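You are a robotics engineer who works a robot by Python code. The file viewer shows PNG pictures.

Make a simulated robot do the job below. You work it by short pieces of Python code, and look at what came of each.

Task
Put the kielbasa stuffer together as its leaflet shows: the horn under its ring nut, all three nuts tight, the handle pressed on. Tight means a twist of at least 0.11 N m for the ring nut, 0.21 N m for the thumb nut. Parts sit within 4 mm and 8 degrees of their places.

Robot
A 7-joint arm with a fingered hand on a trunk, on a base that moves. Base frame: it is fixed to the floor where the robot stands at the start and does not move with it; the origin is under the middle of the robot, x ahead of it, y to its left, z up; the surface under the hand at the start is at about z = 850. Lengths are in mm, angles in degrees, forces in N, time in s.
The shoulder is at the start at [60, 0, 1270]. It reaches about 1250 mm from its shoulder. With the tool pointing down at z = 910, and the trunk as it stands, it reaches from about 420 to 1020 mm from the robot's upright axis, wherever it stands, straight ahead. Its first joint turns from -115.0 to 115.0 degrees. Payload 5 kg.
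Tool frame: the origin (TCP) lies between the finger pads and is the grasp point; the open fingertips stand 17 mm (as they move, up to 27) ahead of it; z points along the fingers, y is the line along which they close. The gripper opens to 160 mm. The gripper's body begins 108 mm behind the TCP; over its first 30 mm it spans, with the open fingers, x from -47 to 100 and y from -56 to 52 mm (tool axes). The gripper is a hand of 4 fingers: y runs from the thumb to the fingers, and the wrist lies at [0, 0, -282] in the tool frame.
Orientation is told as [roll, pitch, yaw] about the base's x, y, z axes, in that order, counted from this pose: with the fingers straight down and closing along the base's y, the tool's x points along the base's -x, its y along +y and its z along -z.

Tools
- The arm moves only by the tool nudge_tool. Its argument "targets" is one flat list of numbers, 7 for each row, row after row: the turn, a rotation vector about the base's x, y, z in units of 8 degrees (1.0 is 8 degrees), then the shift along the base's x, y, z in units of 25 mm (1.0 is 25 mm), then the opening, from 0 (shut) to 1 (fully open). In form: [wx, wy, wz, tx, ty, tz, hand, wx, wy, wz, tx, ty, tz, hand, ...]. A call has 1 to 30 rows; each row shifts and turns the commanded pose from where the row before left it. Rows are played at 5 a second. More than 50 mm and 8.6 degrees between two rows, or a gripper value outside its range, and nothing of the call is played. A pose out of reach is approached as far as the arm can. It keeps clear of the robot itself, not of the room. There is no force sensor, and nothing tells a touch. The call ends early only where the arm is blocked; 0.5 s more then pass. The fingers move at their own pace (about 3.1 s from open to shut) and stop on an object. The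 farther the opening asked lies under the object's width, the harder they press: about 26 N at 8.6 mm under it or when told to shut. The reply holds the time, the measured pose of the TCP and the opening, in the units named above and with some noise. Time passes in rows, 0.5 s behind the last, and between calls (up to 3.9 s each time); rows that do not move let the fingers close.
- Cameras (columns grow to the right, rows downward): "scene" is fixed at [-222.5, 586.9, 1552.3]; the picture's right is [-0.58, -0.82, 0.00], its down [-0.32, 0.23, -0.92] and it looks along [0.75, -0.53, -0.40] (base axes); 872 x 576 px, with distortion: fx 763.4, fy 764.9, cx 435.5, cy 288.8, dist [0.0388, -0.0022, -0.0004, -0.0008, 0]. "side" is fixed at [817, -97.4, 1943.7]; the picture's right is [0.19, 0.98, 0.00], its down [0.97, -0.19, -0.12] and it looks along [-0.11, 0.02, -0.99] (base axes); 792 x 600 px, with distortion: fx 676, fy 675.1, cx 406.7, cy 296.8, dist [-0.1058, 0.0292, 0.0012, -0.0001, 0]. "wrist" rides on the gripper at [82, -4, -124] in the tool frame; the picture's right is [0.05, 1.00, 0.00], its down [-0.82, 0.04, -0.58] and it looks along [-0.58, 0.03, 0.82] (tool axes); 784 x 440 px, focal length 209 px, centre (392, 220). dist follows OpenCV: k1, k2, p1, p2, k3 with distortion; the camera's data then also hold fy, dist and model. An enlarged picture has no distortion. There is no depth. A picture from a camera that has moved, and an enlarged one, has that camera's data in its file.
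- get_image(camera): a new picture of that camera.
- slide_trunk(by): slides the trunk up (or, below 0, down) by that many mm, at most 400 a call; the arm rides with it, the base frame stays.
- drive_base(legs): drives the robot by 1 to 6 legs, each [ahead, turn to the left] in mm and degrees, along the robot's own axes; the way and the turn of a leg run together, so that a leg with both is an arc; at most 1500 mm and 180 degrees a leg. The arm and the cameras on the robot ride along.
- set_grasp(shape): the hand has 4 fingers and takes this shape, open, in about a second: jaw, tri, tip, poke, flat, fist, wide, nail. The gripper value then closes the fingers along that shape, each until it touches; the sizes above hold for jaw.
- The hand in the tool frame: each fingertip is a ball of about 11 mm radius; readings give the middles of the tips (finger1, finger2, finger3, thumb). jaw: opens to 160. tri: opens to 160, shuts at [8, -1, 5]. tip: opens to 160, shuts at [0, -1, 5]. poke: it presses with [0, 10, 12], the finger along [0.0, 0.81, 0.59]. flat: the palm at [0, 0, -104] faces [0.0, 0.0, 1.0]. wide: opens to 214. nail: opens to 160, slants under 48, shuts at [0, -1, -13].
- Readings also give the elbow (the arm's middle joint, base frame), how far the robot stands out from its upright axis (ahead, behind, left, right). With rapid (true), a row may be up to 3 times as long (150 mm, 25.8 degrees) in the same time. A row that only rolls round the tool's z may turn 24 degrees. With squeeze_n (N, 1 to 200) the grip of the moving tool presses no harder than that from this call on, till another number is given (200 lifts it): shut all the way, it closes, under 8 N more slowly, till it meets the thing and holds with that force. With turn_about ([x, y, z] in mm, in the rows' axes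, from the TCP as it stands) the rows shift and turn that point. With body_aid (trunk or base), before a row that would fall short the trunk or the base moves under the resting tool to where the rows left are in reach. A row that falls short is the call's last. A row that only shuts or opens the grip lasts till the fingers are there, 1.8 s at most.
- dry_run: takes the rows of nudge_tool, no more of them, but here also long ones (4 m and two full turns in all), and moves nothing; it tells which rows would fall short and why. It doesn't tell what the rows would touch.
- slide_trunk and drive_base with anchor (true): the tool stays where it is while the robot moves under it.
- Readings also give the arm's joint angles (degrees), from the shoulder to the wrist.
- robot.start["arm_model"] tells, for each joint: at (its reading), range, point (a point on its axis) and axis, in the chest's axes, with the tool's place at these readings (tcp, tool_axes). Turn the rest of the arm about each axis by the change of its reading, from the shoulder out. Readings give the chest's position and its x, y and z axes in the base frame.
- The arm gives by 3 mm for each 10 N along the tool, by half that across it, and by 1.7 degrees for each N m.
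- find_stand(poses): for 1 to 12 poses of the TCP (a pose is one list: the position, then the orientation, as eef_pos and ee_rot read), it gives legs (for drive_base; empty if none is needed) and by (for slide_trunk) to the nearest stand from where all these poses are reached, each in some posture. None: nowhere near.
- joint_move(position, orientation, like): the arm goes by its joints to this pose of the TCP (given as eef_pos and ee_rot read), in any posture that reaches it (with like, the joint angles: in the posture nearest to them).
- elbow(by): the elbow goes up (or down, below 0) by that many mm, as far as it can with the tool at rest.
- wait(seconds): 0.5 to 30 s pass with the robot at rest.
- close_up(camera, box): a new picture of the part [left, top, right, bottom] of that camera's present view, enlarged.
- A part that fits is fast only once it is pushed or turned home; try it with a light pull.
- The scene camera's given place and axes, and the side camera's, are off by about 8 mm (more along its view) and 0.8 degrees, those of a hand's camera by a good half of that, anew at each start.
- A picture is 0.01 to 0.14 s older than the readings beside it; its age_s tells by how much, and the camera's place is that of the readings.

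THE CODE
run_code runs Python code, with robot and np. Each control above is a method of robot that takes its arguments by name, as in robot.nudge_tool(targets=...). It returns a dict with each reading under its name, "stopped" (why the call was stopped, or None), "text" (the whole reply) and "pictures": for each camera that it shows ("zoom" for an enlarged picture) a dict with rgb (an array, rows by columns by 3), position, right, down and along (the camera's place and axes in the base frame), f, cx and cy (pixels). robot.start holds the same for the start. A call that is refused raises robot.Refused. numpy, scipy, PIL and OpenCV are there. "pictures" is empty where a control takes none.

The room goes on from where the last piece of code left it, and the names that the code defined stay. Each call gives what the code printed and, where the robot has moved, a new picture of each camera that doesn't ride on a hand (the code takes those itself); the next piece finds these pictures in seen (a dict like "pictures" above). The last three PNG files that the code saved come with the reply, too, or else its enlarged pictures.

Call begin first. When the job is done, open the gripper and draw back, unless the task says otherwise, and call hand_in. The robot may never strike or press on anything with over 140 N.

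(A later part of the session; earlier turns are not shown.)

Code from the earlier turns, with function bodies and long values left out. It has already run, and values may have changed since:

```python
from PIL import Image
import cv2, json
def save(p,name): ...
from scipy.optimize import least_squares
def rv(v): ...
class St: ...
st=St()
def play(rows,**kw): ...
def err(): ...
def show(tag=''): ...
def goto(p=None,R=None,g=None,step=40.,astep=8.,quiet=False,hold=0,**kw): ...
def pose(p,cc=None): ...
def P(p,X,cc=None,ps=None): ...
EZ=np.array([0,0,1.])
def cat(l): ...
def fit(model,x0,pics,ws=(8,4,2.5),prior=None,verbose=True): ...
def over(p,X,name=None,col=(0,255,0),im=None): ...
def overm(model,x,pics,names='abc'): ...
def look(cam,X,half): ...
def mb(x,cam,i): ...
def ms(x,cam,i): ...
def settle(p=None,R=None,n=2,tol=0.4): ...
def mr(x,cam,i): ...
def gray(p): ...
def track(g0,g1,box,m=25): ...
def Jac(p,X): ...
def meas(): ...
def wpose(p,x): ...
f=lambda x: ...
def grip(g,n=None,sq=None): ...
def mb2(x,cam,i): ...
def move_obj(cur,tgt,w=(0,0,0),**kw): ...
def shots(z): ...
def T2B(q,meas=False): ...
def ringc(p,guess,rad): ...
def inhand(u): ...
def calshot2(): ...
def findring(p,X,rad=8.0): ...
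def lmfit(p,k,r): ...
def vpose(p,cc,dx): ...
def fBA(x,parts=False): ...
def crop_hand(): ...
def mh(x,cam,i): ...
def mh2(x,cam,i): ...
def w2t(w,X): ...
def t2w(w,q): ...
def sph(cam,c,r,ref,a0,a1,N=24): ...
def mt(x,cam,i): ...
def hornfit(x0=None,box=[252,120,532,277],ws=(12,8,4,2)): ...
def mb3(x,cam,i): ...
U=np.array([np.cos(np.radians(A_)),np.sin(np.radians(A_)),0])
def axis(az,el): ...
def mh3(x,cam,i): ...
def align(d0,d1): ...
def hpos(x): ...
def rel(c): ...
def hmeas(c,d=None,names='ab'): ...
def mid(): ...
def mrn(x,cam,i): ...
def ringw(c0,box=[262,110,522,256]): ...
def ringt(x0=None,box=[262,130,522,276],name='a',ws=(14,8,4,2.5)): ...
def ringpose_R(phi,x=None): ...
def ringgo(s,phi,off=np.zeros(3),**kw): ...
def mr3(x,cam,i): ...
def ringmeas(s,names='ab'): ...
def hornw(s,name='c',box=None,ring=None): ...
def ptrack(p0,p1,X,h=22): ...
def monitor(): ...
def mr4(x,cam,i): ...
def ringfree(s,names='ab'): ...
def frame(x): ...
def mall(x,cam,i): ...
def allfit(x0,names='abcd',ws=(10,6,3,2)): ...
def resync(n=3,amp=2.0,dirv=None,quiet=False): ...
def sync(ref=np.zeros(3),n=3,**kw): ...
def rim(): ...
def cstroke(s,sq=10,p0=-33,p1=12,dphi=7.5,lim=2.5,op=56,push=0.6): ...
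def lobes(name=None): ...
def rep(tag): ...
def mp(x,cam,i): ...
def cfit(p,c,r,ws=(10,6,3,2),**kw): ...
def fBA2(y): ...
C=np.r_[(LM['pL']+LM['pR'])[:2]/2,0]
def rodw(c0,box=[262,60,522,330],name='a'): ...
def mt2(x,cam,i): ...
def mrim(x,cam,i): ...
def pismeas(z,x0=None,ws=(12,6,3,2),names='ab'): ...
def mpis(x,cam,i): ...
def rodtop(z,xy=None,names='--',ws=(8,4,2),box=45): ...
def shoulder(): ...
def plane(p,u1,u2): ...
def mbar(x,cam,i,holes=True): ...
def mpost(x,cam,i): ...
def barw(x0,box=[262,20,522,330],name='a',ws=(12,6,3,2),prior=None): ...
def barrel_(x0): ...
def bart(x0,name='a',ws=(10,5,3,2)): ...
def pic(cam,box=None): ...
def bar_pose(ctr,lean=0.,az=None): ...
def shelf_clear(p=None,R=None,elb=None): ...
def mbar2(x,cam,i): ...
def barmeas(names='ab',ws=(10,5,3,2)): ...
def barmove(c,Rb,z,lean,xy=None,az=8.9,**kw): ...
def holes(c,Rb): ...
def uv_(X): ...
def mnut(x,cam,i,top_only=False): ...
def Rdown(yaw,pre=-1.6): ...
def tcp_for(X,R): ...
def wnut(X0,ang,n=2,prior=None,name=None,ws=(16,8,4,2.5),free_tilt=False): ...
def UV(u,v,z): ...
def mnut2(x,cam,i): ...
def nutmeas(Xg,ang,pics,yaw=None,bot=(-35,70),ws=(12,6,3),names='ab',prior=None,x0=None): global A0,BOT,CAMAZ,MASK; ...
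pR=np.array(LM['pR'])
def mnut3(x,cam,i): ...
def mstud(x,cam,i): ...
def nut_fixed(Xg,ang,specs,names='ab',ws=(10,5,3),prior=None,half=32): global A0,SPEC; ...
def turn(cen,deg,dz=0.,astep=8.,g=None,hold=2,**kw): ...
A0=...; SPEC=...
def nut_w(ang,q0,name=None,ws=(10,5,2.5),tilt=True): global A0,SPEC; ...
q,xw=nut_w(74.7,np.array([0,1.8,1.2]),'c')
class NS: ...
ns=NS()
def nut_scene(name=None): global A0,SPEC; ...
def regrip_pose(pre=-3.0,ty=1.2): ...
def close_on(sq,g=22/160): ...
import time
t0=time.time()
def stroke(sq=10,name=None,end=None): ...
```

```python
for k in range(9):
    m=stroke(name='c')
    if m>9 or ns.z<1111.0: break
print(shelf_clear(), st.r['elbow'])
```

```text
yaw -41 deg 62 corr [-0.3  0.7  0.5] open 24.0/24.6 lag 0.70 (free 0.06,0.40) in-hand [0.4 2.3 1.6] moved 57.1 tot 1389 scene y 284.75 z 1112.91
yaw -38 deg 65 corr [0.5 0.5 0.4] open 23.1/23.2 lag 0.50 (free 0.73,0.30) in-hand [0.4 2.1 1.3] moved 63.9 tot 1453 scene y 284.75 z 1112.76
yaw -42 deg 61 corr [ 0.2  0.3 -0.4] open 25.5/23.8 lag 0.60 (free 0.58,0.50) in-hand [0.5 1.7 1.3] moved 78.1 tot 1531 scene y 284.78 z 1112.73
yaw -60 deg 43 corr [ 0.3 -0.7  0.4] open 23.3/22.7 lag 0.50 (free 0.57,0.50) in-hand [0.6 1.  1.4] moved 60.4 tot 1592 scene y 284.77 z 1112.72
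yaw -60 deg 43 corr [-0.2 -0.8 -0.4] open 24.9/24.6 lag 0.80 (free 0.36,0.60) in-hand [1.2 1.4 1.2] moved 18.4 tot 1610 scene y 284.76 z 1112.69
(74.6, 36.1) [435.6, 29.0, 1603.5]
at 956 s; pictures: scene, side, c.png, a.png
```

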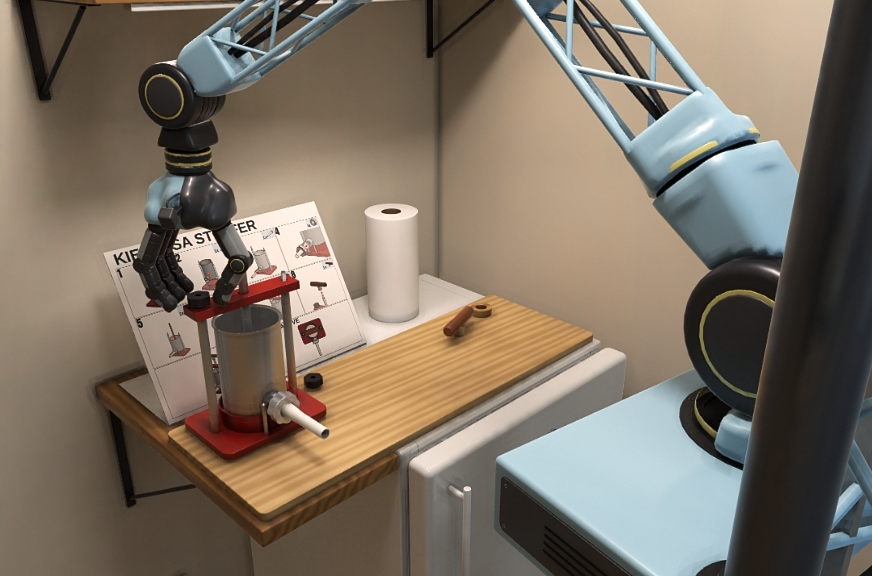

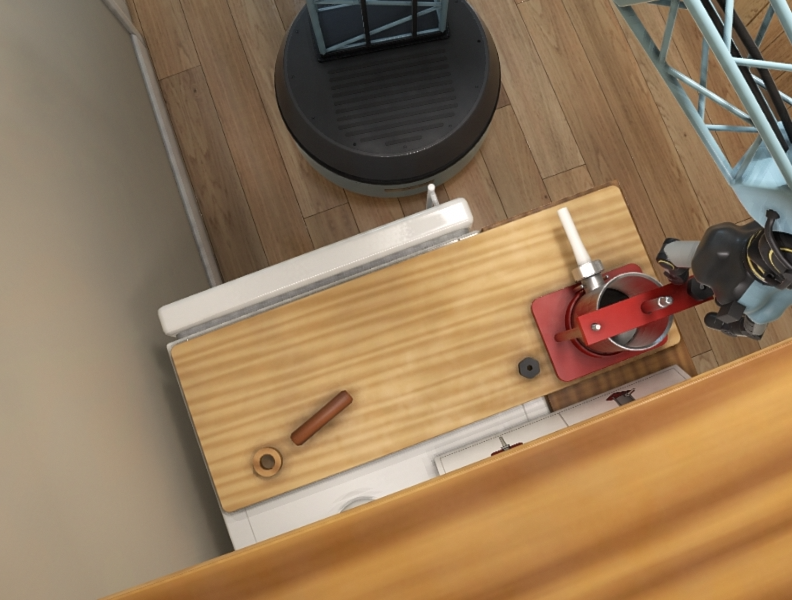

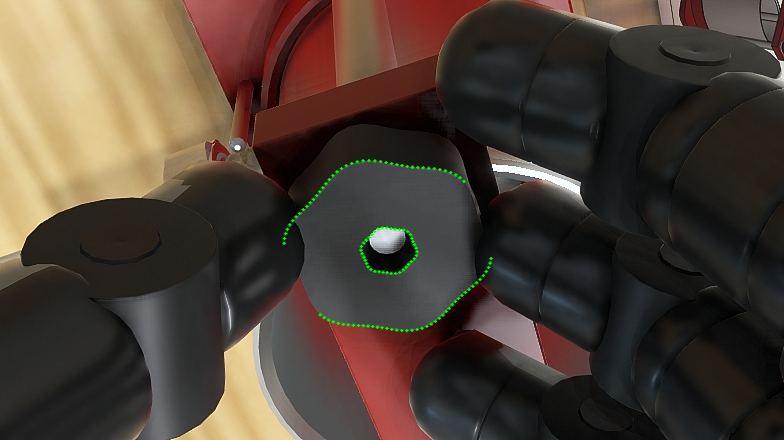

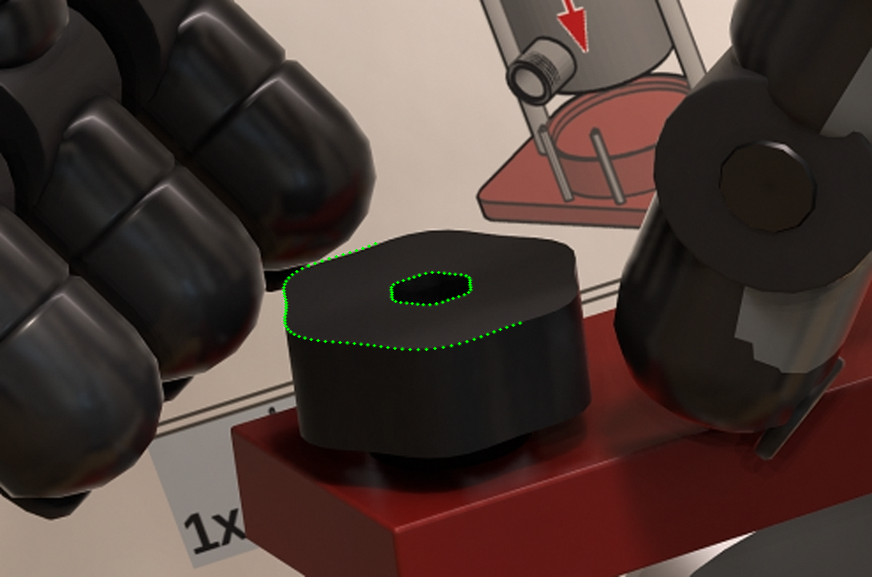

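```python
print(ns.ang)
class Mon:
    def __init__(s,cam,X,half=22):
        s.cam=cam;s.X=np.array(X);s.half=half; s.p=look(cam,X,half); s.g=cv2.cvtColor(s.p['rgb'],cv2.COLOR_RGB2GRAY).astype(np.float32)
        c,R=pose(s.p); s.k=((s.X-c)@R[2])/s.p['f']; s.u=P(s.p,X)[0]
    def __call__(s,r=110):
        p=look(s.cam,s.X,s.half); g=cv2.cvtColor(p['rgb'],cv2.COLOR_RGB2GRAY).astype(np.float32); u,v=s.u.round().astype(int)
        m=cv2.matchTemplate(g,s.g[v-r:v+r,u-r:u+r],cv2.TM_CCOEFF_NORMED); _,mx,_,(i,j)=cv2.minMaxLoc(m)
        return (np.array([i-(u-r),j-(v-r)])*s.k).round(2),round(mx,2)
monR=Mon('scene',pR-EZ*8)
def lagread(n=3):
    L=[]
    for k in range(n):
        play([[0,0,0,0,0,0,st.g]]); L.append(err()[1][2])
    return np.array(L).round(2)
def grip_tight(y0=-62,pre=-5,qz=0.9,ty=1.8,sq=26):
    yaw=y0+((ns.ang-y0+30)%60-30); R=Rdown(yaw,pre)@rv([0,-2,0]); qt=np.array([0,ty,qz]); cen=T2B(ns.q)
    goto(cen-R@qt+EZ*1.0,R,quiet=True,hold=2)
    q,xw=nut_w(ns.ang,qt,tilt=False); d=T2B(q)-T2B(qt); print('yaw',yaw,'corr',d)
    goto(st.p+d,quiet=True,hold=1); cen=T2B(qt)
    # unloaded baseline, approached clockwise
    turn(cen,3,hold=1); turn(cen,-3,hold=2); b=lagread(); print('free lag',b)
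    play([[0,0,0,0,0,0,22/160]]*4,squeeze_n=12); play([[0,0,0,0,0,0,10/160]]*5,squeeze_n=sq)
    q,xw=nut_w(ns.ang,qt,tilt=False,name='c'); print('gripped',q,xw['a'],st.r['opening'],st.r['fingertips'],'lag',lagread(),monR())
    return cen,qt,b.mean()
cen,qt,b0=grip_tight()
a=look('scene',np.r_[ns.xy,1113],32); save(a,'a.png')
```

```text
41.39
yaw -78.61000000000001 corr [ 1.22 -0.5   0.49]
free lag [0.59 0.59 0.59]
gripped [0.7  3.73 1.64] 41.47 20.1 [[29.2, 8.3, 2.4], [-0.2, 25.6, 7.0], [-30.2, 8.9, 2.3], [-0.7, -21.0, 2.9]] lag [0.39 0.39 0.39] (array([0., 0.]), 1.0)
at 964 s; pictures: scene, side, c.png, a.png
```

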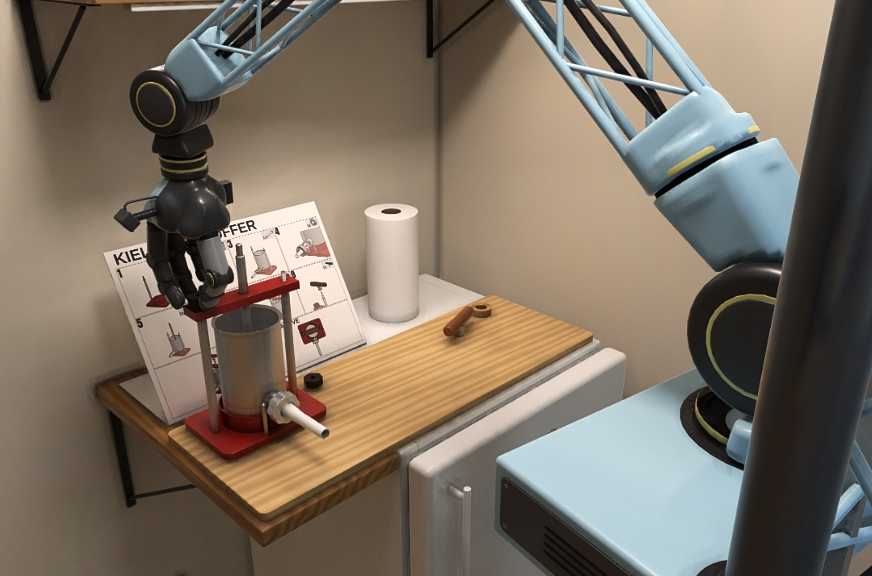

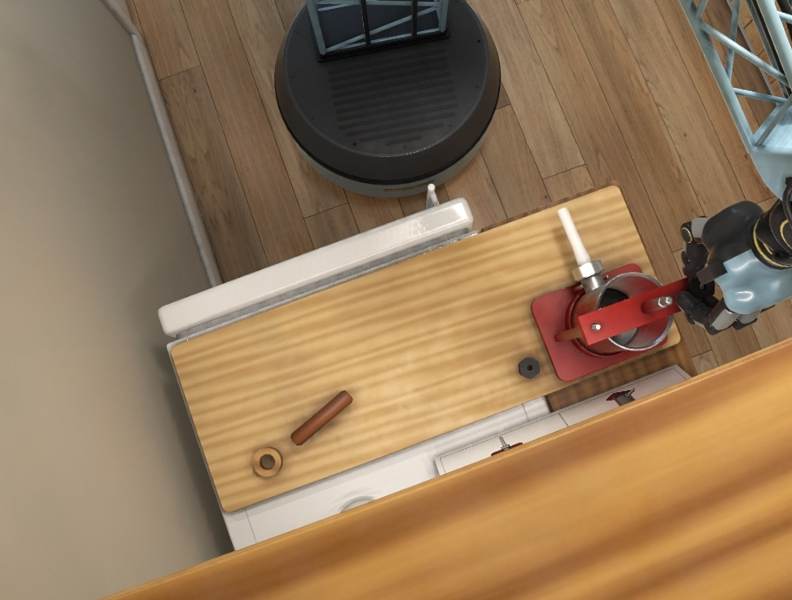

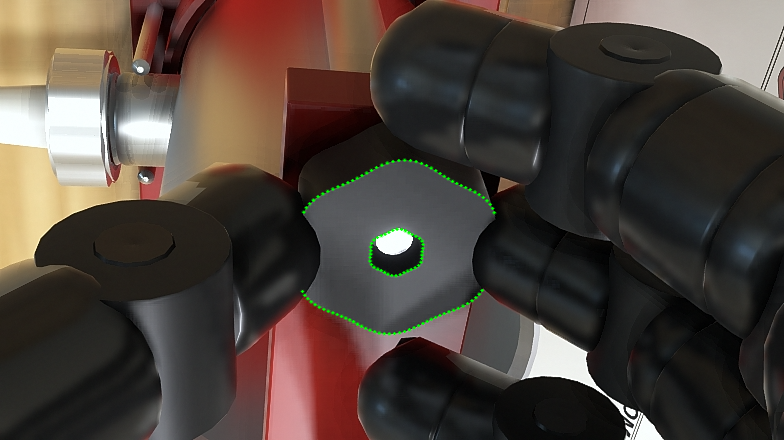

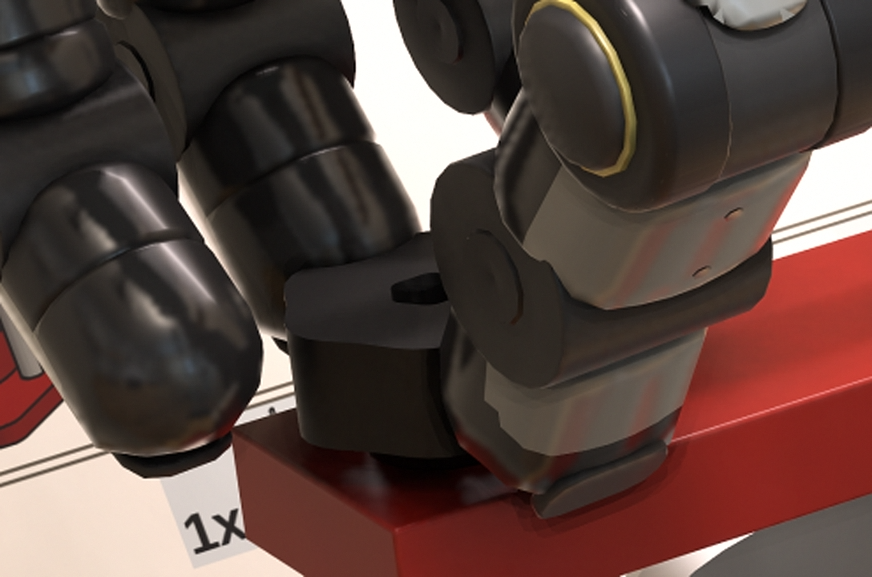

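```python
goto(st.p+st.R@np.array([-0.4,-1.8,-0.3]),quiet=True,hold=2); show()
q,xw=nut_w(ns.ang,np.array([.7,3.7,1.6]),tilt=False); print(q,xw['a'])
qt=q.copy(); a_start=xw['a']; an=a_start; tot=0
for k in range(8):
    turn(cen,-3,hold=2); tot+=3; e,wv=err()
    q,xw=nut_w(an-1,qt,tilt=False,name='c'); an=xw['a']
    print(f"hand {tot} nut {a_start-an:.1f} lag {wv[2]-b0:.2f} w {wv.round(2)} e {e.round(1)} q {q.round(1)} open {st.r['opening']}",st.r['fingertips'][1],st.r['fingertips'][3],monR())
    if wv[2]-b0>0.85: break
a=look('scene',np.r_[ns.xy,1113],32); save(a,'a.png')
```

```text
pos [ 777.9  282.6 1115.2] rpy [  5.2  -1.9 -78.4] open 19.0 | err [ 0.14 -2.13  6.27] [ 0.13 -0.17  0.39] | J [ -9.1  40.2  20.1  87.5 -20.5  51.   25.1]
[0.74 4.45 1.55] 41.61
hand 3 nut 0.4 lag 0.11 w [ 0.15 -0.38  0.7 ] e [-0.1 -2.   6.4] q [0.6 4.7 1.9] open 17.5 [0.5, 26.3, 7.5] [-0.5, -19.8, 3.2] (array([0., 0.]), 1.0)
hand 6 nut 1.2 lag 0.40 w [ 0.32 -0.27  0.99] e [-0.1 -2.2  6.4] q [0.6 4.7 2.2] open 17.7 [0.5, 26.3, 7.5] [-0.5, -19.8, 3.2] (array([0., 0.]), 1.0)
hand 9 nut 3.6 lag 0.31 w [ 0.31 -0.38  0.9 ] e [-0.9 -2.   5.6] q [0.6 4.6 2. ] open 17.7 [0.5, 26.3, 7.5] [-0.5, -19.8, 3.2] (array([0., 0.]), 1.0)
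hand 12 nut 6.2 lag 0.41 w [ 0.19 -0.4   1.  ] e [-1.  -1.9  5.6] q [0.7 4.7 2.1] open 17.7 [0.5, 26.3, 7.5] [-0.5, -19.8, 3.2] (array([0., 0.]), 1.0)
hand 15 nut 8.7 lag 0.41 w [ 0.16 -0.61  1.  ] e [-0.8 -1.9  5.6] q [0.7 4.5 2. ] open 17.7 [0.7, 25.8, 6.5] [-0.5, -19.8, 3.2] (array([0., 0.]), 1.0)
hand 18 nut 11.0 lag 0.61 w [ 0.14 -0.51  1.2 ] e [-1.4 -0.8  7.7] q [0.7 4.2 2.1] open 17.6 [0.7, 25.8, 6.5] [0.5, -19.5, 3.6] (array([0., 0.]), 1.0)
hand 21 nut 13.6 lag 0.31 w [ 0.11 -0.52  0.9 ] e [-1.4 -0.6  7.7] q [0.5 4.4 2.1] open 17.6 [0.7, 25.8, 6.5] [0.5, -19.5, 3.6] (array([0., 0.]), 0.99)
hand 24 nut 15.5 lag 0.61 w [ 0.06 -0.62  1.2 ] e [-0.3 -1.4  6.8] q [0.7 4.4 2.1] open 17.6 [0.7, 25.8, 6.5] [-0.2, -19.7, 2.9] (array([0., 0.]), 0.99)
at 971 s; pictures: scene, side, c.png, a.png
```

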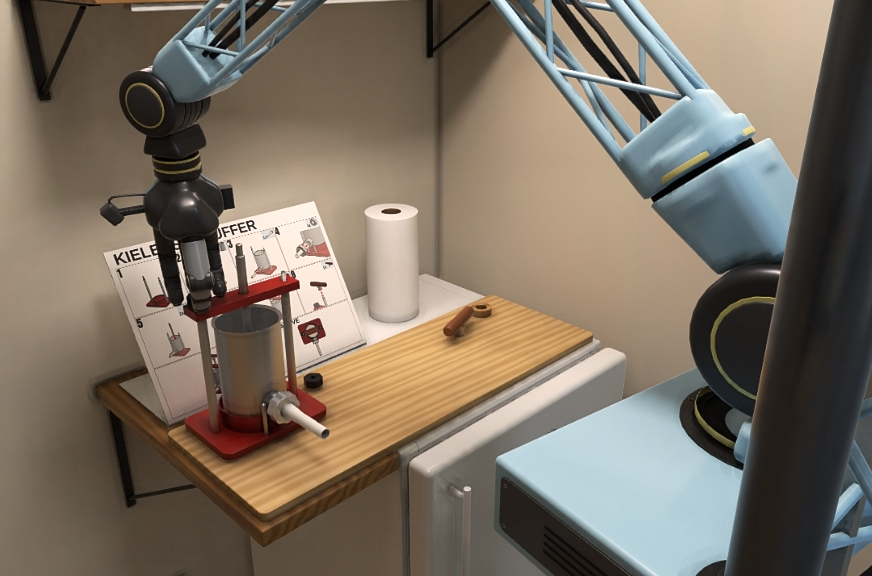

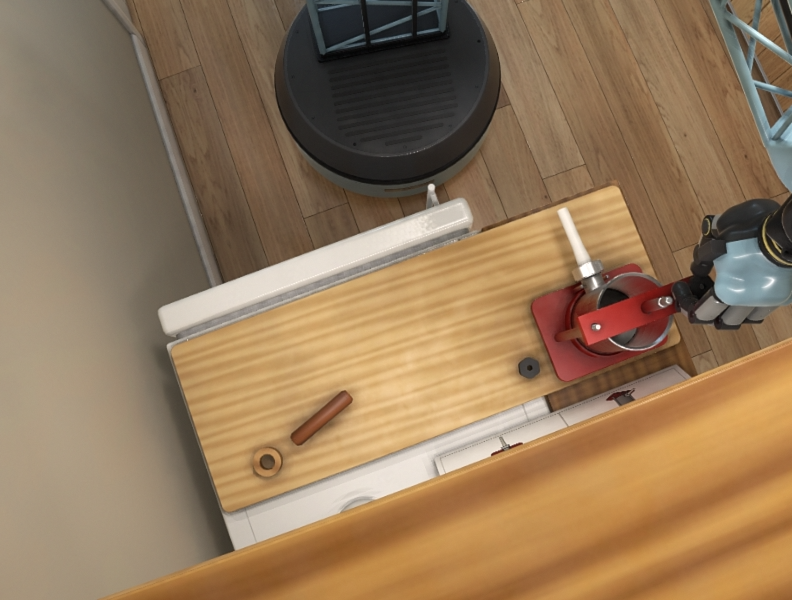

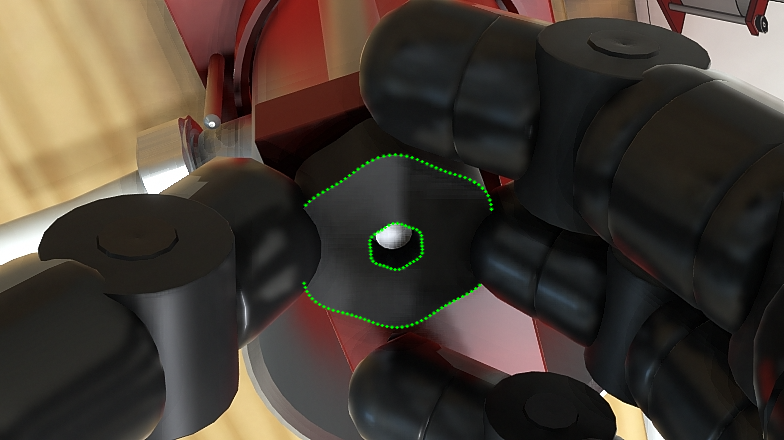

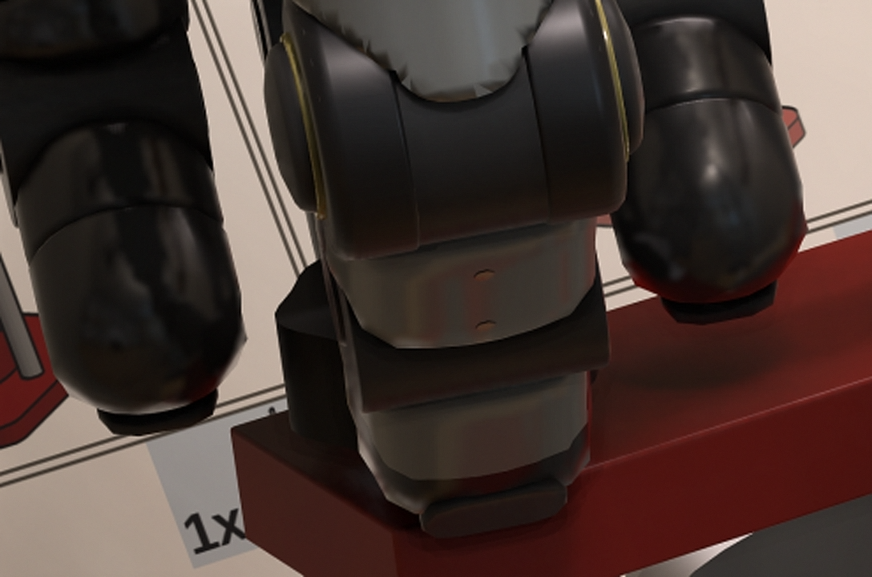

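```python
play([[0,0,0,0,0,0,40/160]]*5); print('released lag',err()[1][2]-b0)
goto(st.p+EZ*3,quiet=True)
q,xw=nut_w(an,qt+[0,0,3],tilt=False); print(q,xw['a']); cen=T2B(q); ns.ang=xw['a']%60
turn(cen,62,hold=2); sync()
q,xw=nut_w(ns.ang,q,tilt=False); ns.q=q; ns.ang=xw['a']%60; print(q,ns.ang,nut_scene())
def baseline(cen,n=5):
    turn(cen,2*n+1,hold=1); turn(cen,-1,hold=1); L=[]
    for k in range(n): turn(cen,-2,hold=2); L.append(err()[1][2])
    print('free lag',np.round(L,2)); return np.mean(L)
def grip_tight(y0=-50,pre=-5,qz=0.9,ty=2.6,sq=26):
    yaw=y0+((ns.ang-y0+30)%60-30); R=Rdown(yaw,pre)@rv([0,-2,0]); qt=np.array([0,ty,qz]); cen=T2B(ns.q)
    goto(cen-R@qt+EZ*2.0,R,quiet=True,hold=2)
    b=baseline(cen)
    q,xw=nut_w(ns.ang,qt+[0,0,2],tilt=False); d=T2B(q)-T2B(qt); print('yaw',yaw,'corr',d)
    goto(st.p+d,quiet=True,hold=1); cen=T2B(qt)
    play([[0,0,0,0,0,0,22/160]]*4,squeeze_n=12); play([[0,0,0,0,0,0,10/160]]*5,squeeze_n=sq)
    goto(st.p+st.R@np.array([0,-1.4,0]),quiet=True,hold=2)
    q,xw=nut_w(ns.ang,qt+[0,1.5,0],tilt=False,name='c'); print('gripped',q,xw['a'],st.r['opening'],st.r['fingertips'],'lag',err()[1][2]-b,mon_())
    return cen,q,b,xw['a']
def tighten(cen,qt,b0,a_start,n=12,step=3,lim=0.85):
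    an=a_start; tot=0; L=[]; AN=[]
    for k in range(n):
        turn(cen,-step,hold=2); tot+=step; e,wv=err(); L.append(wv[2]-b0)
        q,xw=nut_w(an-1,qt,tilt=False,name='c'); an=xw['a']; AN.append(an); m=mon_()
        print(f"hand {tot} nut {a_start-an:.1f} lag {L[-1]:.2f} w {wv.round(2)} q {q.round(1)} open {st.r['opening']}",m)
        if len(L)>1 and np.mean(L[-2:])>lim: break
        if np.abs(m[0]).max()>0.8: break
        if k>3 and AN[-3]-AN[-1]<0.8: break
    return an
mon_=monR
cen,qt,b0,a_s=grip_tight()
an=tighten(cen,qt,b0,a_s,n=14)
```

```text
released lag 0.21125419435821224
[0.95 3.23 3.73] 26.64
free-air error (U,V,z) [ 0.14 -1.17  6.61] rot [ 0.18 -0.06  0.59]
[1.28 2.71 6.6 ] 26.73 {'x': 781.9, 'y': 284.76, 'z': 1112.69, 'a': 26.91}
free lag [-0.46 -0.56 -0.26 -0.26 -0.16]
yaw -33.269999999999996 corr [-0.18  0.69 -0.09]
gripped [ 3.17  3.79 -6.14] 27.24 21.0 [[29.8, 8.7, 2.3], [-0.7, 26.6, 8.0], [-30.1, 8.1, 2.1], [0.6, -21.7, 1.4]] lag 0.1862599590639177 (array([0., 0.]), 0.99)
hand 3 nut 0.4 lag 0.49 w [ 0.21 -0.04  0.15] q [-2.8  4.9  2.3] open 17.3 (array([0., 0.]), 0.99)
hand 6 nut 0.8 lag 0.89 w [0.2  0.09 0.55] q [-2.6  4.6  2.4] open 15.8 (array([0., 0.]), 0.99)
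hand 9 nut 1.1 lag 0.79 w [0.42 0.02 0.45] q [-2.9  4.   2.7] open 15.8 (array([0., 0.]), 0.99)
hand 12 nut 1.0 lag 0.78 w [0.06 0.21 0.44] q [-2.6  4.4  2.5] open 15.9 (array([0., 0.]), 0.99)
hand 15 nut 1.1 lag 0.58 w [-0.01 -0.    0.24] q [-2.   4.3  2.3] open 15.9 (array([0., 0.]), 0.99)
at 998 s; pictures: scene, side, c.png
```

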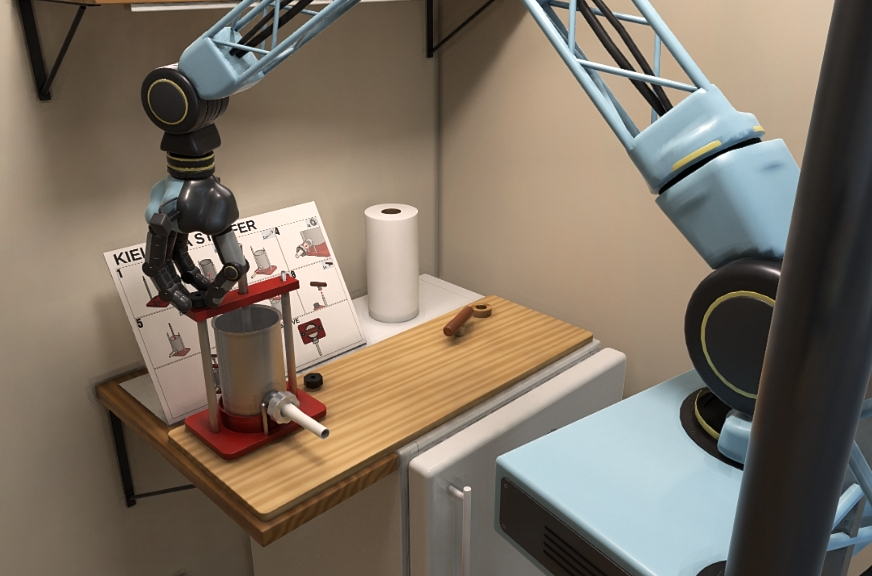

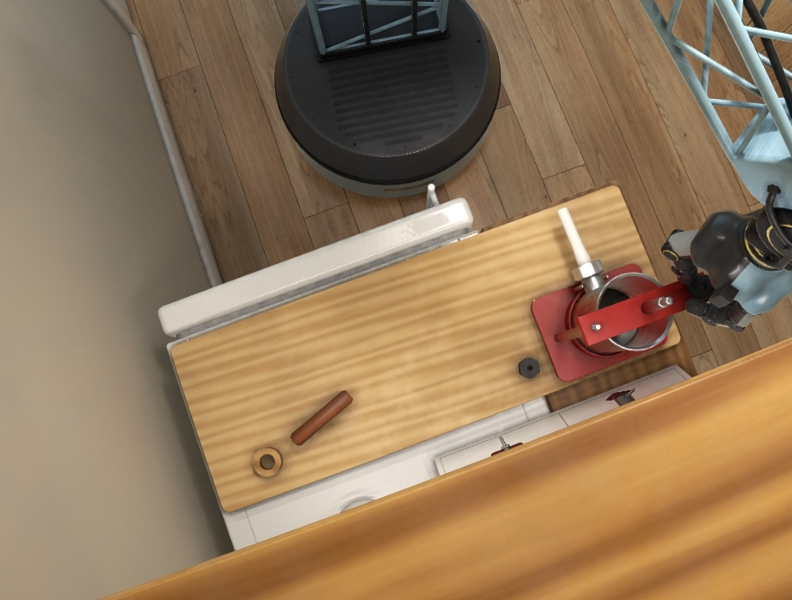

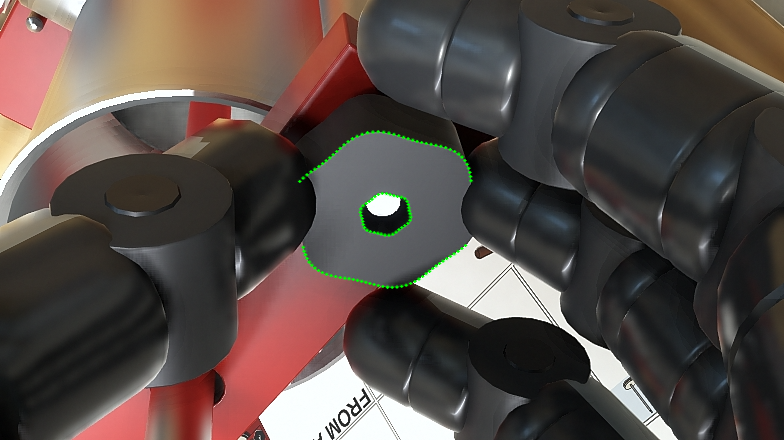

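```python
def wrot(w0,w1,name=None):
    g0=cv2.cvtColor(w0['rgb'],cv2.COLOR_RGB2GRAY); g1=cv2.cvtColor(w1['rgb'],cv2.COLOR_RGB2GRAY)
    def nrm(g):
        g=g.astype(np.float32); m=cv2.GaussianBlur(g,(0,0),12); s=np.sqrt(cv2.GaussianBlur((g-m)**2,(0,0),12))+4
        return np.clip(128+45*(g-m)/s,0,255).astype(np.uint8)
    mask=np.full(g0.shape,255,np.uint8); mask[130:,190:660]=0; mask[345:]=0; mask[:6]=0; mask[:,:8]=0; mask[:,-8:]=0
    p0=cv2.goodFeaturesToTrack(g0,400,0.01,6,mask=mask); n0,n1=nrm(g0),nrm(g1)
    p1,s_,_=cv2.calcOpticalFlowPyrLK(n0,n1,p0,None,winSize=(17,17),maxLevel=2)
    pb,s2,_=cv2.calcOpticalFlowPyrLK(n1,n0,p1,None,winSize=(17,17),maxLevel=2)
    ok=(s_[:,0]>0)&(np.linalg.norm(pb-p0,axis=2)[:,0]<0.2); p0=p0[ok,0];p1=p1[ok,0]
    c,R=pose(w0); f=w0['f']; cc=np.array([w0['cx'],w0['cy']])-.5
    v=np.c_[(p0-cc)/f,np.ones(len(p0))]@R; v/=np.linalg.norm(v,axis=1)[:,None]
    # rough ranges: leaflet / board if the ray meets them, else far
    rng=np.full(len(v),1300.)
    for i,d in enumerate(v):
        if d[2]<-.05:
            X=c+d*(867-c[2])/d[2]; u=uv_(X)
            if -201<u[0]<300 and -650<u[1]<130: rng[i]=min(np.linalg.norm(X-c),330 if u[0]>100 else 1e9)
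        if d@U>.3:
            k=(200-(c-C)@U)/(d@U); u=uv_(c+d*k)
            if 867<u[2]<1125 and -260<u[1]<150: rng[i]=k
    def res(x):
        q=((v*rng[:,None]-x[3:])@rv(x[:3]))@R.T; return np.r_[(q[:,:2]/q[:,2:]*f+cc-p1).ravel(),x[3:]/10]
    s=least_squares(res,np.zeros(6),loss='cauchy',f_scale=.25)
    if name:
        im=w0['rgb'].copy(); r=np.linalg.norm(s.fun[:-3].reshape(-1,2),axis=1)
        for p_,rr in zip(p0,r): cv2.circle(im,tuple(p_.round().astype(int)),2,(0,255,0) if rr<.4 else (255,0,0),-1)
        Image.fromarray(im).save(name)
    return s.x.round(2),len(p0),round(float(np.median(np.abs(s.fun))),2)
w0=pic('wrist'); a=look('scene',np.r_[ns.xy,1113],32); save(a,'a.png'); l0=err()[1][2]
play([[0,0,0,0,0,0,40/160]]*6); w1=pic('wrist'); l1=err()[1][2]
print(l0,l1,wrot(w0,w1,'b.png'))
q,xw=nut_w(an,np.array([-2,3,2.]),tilt=False,name='c'); print(q,xw['a'])
```

```text
0.2442761559871616 -0.052325078648464474 (array([ 0.15,  0.17, -0.26,  0.67, -1.13, -0.82]), 138, 0.18)
[-1.01  4.95  1.01] 26.86
at 1001 s; pictures: scene, side, a.png, b.png, c.png
```

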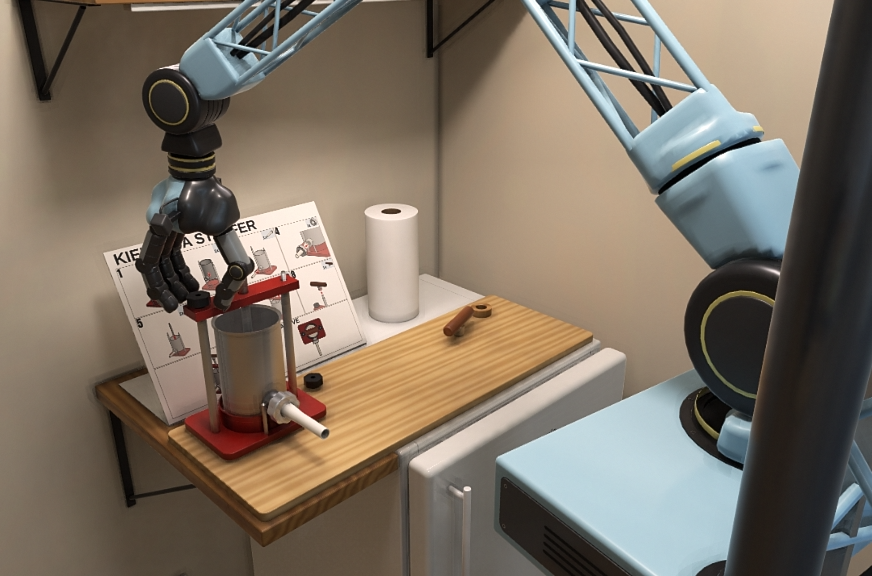

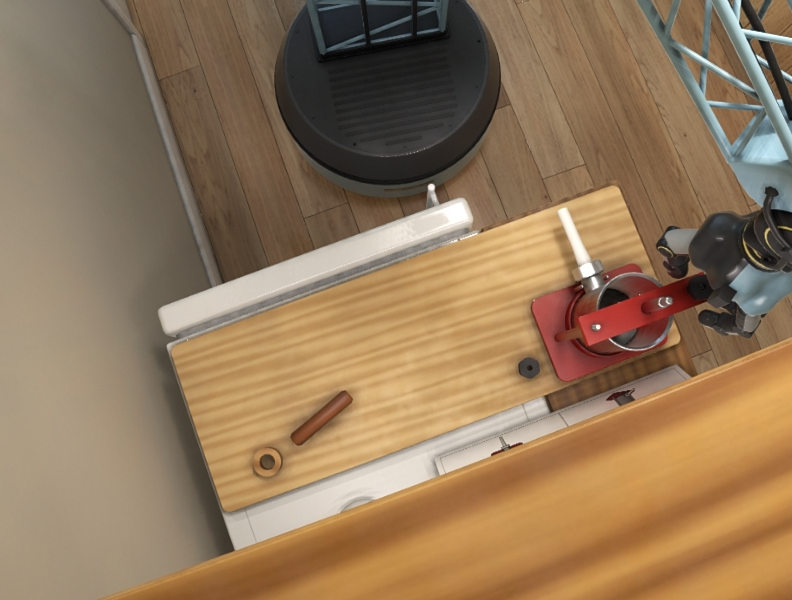

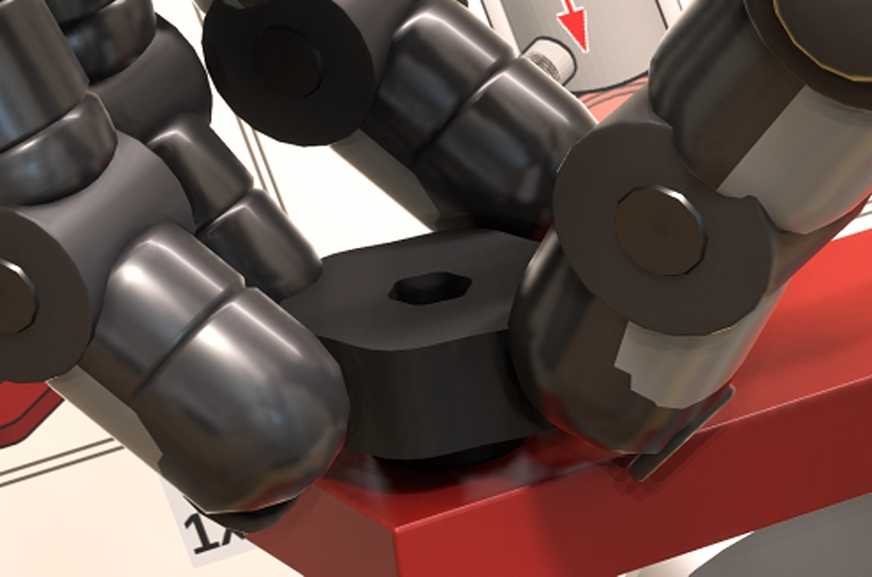

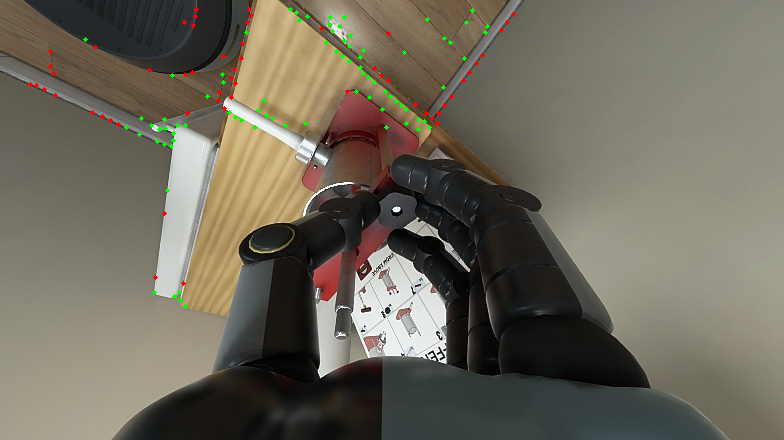

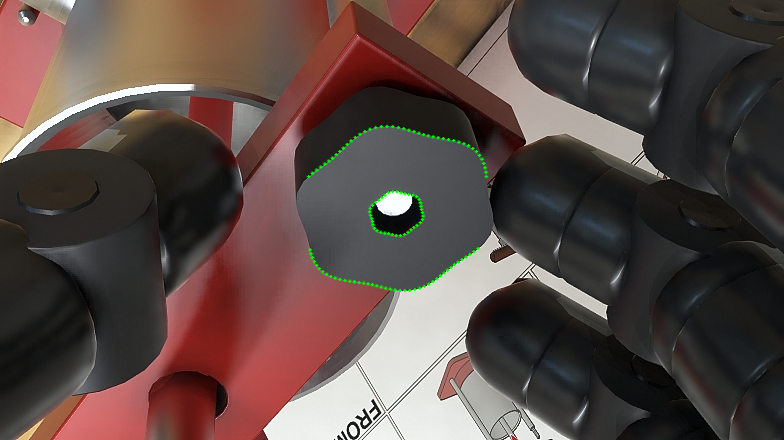

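```python
ns.ang=26.8; ns.q=q
def grip3(yaw,sq=26,qz=1.9,ty=0.5,xn=15.):
    R=Rdown(yaw,-4); cen=T2B(ns.q); q0=np.array([0,0,4.5])
    goto(st.p+EZ*3,quiet=True,g=40/160)
    goto(cen-R@q0,R,quiet=True,hold=2)
    q,xw=nut_w(ns.ang,q0,tilt=False,name='b',ws=(16,8,4,2.5)); print('hover q',q,xw['a']); cen=T2B(q); ns.ang=xw['a']%60
    assert np.linalg.norm(q-q0)<3
    goto(cen-R@np.array([xn,ty,4.5]),g=36/160,step=8,quiet=True)
    qt=np.array([xn,ty,qz]); goto(cen-R@qt,quiet=True,hold=2)
    wf=pic('wrist'); lf=err()[1][2]
    play([[0,0,0,0,0,0,14/160]]*5,squeeze_n=12); play([[0,0,0,0,0,0,0]]*6,squeeze_n=sq)
    wg=pic('wrist'); print('gripped',st.r['opening'],st.r['fingertips'],'lag',err()[1][2]-lf,wrot(wf,wg),mon_())
    return cen,qt,wf,lf
cen,qt,wf,lf=grip3(-54)
w=look('wrist',cen,36); save(w,'c.png'); a=look('scene',np.r_[ns.xy,1113],32); save(a,'a.png')
```

```text
hover q [ 0.62 -0.35  4.34] 26.79
gripped 13.6 [[29.8, 17.8, 6.1], [0.3, 18.4, 5.6], [-29.9, 5.1, 3.2], [-0.3, -17.5, 3.8]] lag 0.00026187554160639337 (array([ 0.07, -0.04, -0.03, -0.59, -2.01, -0.27]), 132, 0.13) (array([0., 0.]), 0.99)
at 1007 s; pictures: scene, side, b.png, c.png, a.png
```

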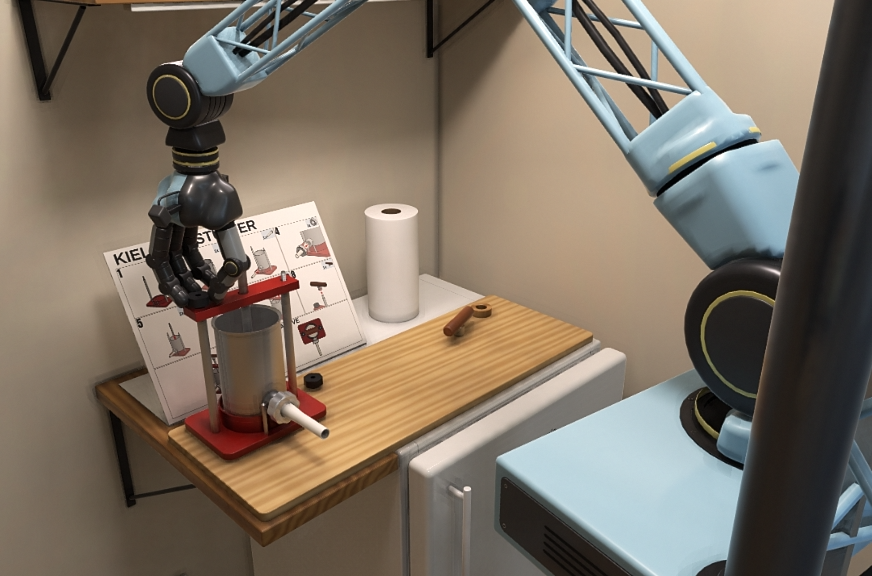

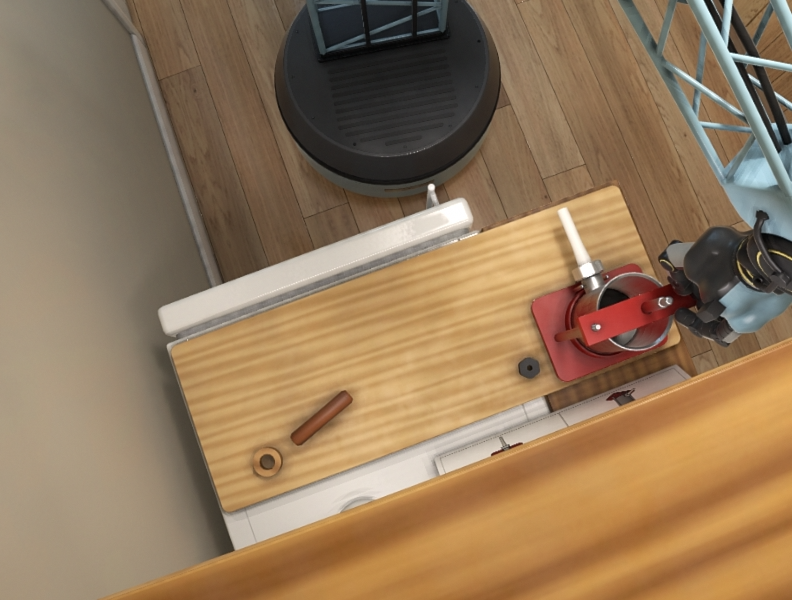

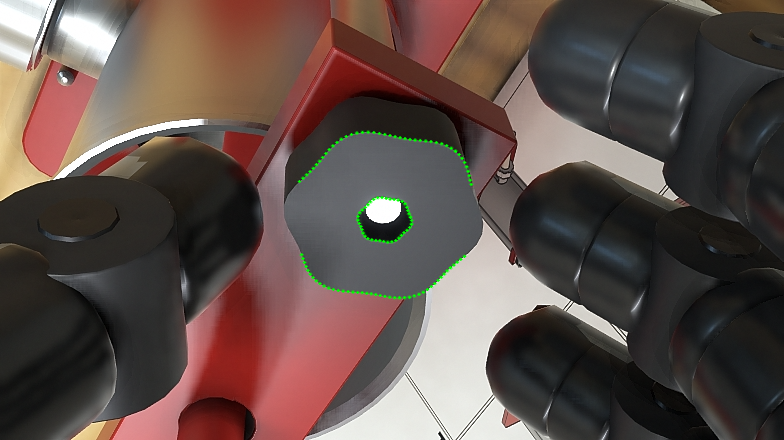

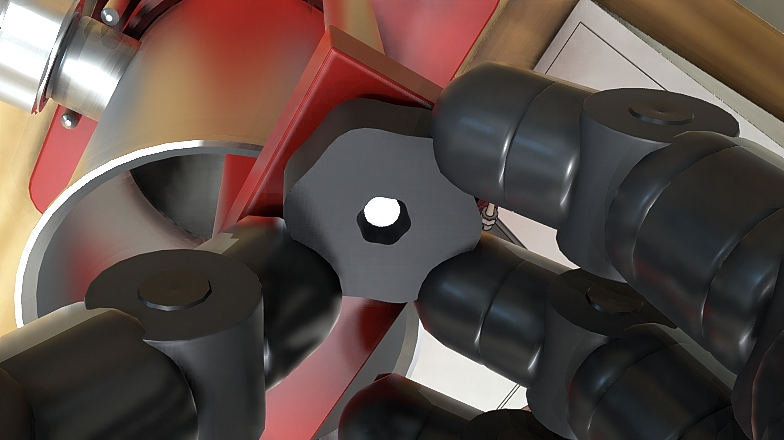

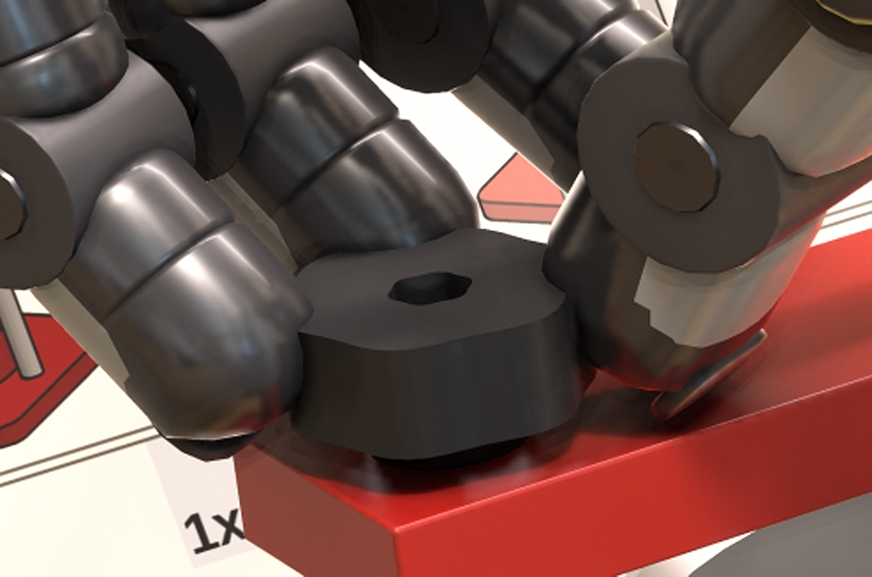

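```python
ns.spec=[('top',130,215),('bot',130,215),('hole',0,360)]
def tighten3(cen,lf,n=12,step=2,lim=0.95):
    a_s=nut_scene()['a']; ns.ang=a_s; wp=pic('wrist'); cum=0; L=[]
    for k in range(n):
        turn(cen,-step,hold=2); wn=pic('wrist'); x,_,_=wrot(wp,wn); wp=wn; cum+=x[2]+step
        xs=nut_scene('a'); ns.ang=xs['a']; m=mon_(); L.append(err()[1][2]-lf)
        print(f"hand {(k+1)*step} nut {a_s-ns.ang:.1f} z {xs['z']} y {xs['y']} lag read {L[-1]:.2f} cam {cum:.2f} open {st.r['opening']}",m)
        if len(L)>1 and np.mean(L[-2:])>lim: break
        if np.abs(m[0]).max()>0.8: break
    return wp
wp=tighten3(cen,lf,n=10)
w=look('wrist',cen,36); save(w,'c.png')
```

```text
hand 2 nut -0.1 z 1112.75 y 284.87 lag read 0.50 cam 0.55 open 13.5 (array([0., 0.]), 0.99)
hand 4 nut 0.5 z 1112.75 y 284.88 lag read 0.40 cam 0.69 open 13.1 (array([0., 0.]), 0.99)
hand 6 nut 1.1 z 1112.74 y 284.88 lag read 0.60 cam 0.76 open 12.9 (array([0., 0.]), 0.99)
hand 8 nut 2.7 z 1112.74 y 284.88 lag read 0.60 cam 0.69 open 12.9 (array([0., 0.]), 0.99)
hand 10 nut 4.6 z 1112.74 y 284.89 lag read 0.70 cam 0.79 open 12.9 (array([0., 0.]), 0.99)
hand 12 nut 6.6 z 1112.74 y 284.89 lag read 0.80 cam 0.87 open 12.9 (array([0., 0.]), 0.99)
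hand 14 nut 8.1 z 1112.74 y 284.9 lag read 0.80 cam 0.91 open 12.9 (array([0., 0.]), 0.99)
hand 16 nut 10.0 z 1112.74 y 284.9 lag read 0.80 cam 0.94 open 13.1 (array([0., 0.]), 0.99)
hand 18 nut 12.0 z 1112.74 y 284.9 lag read 0.80 cam 0.94 open 13.1 (array([0., 0.]), 1.0)
hand 20 nut 13.5 z 1112.74 y 284.91 lag read 1.00 cam 1.06 open 13.1 (array([0., 0.]), 0.99)
at 1015 s; pictures: scene, side, a.png, c.png
```

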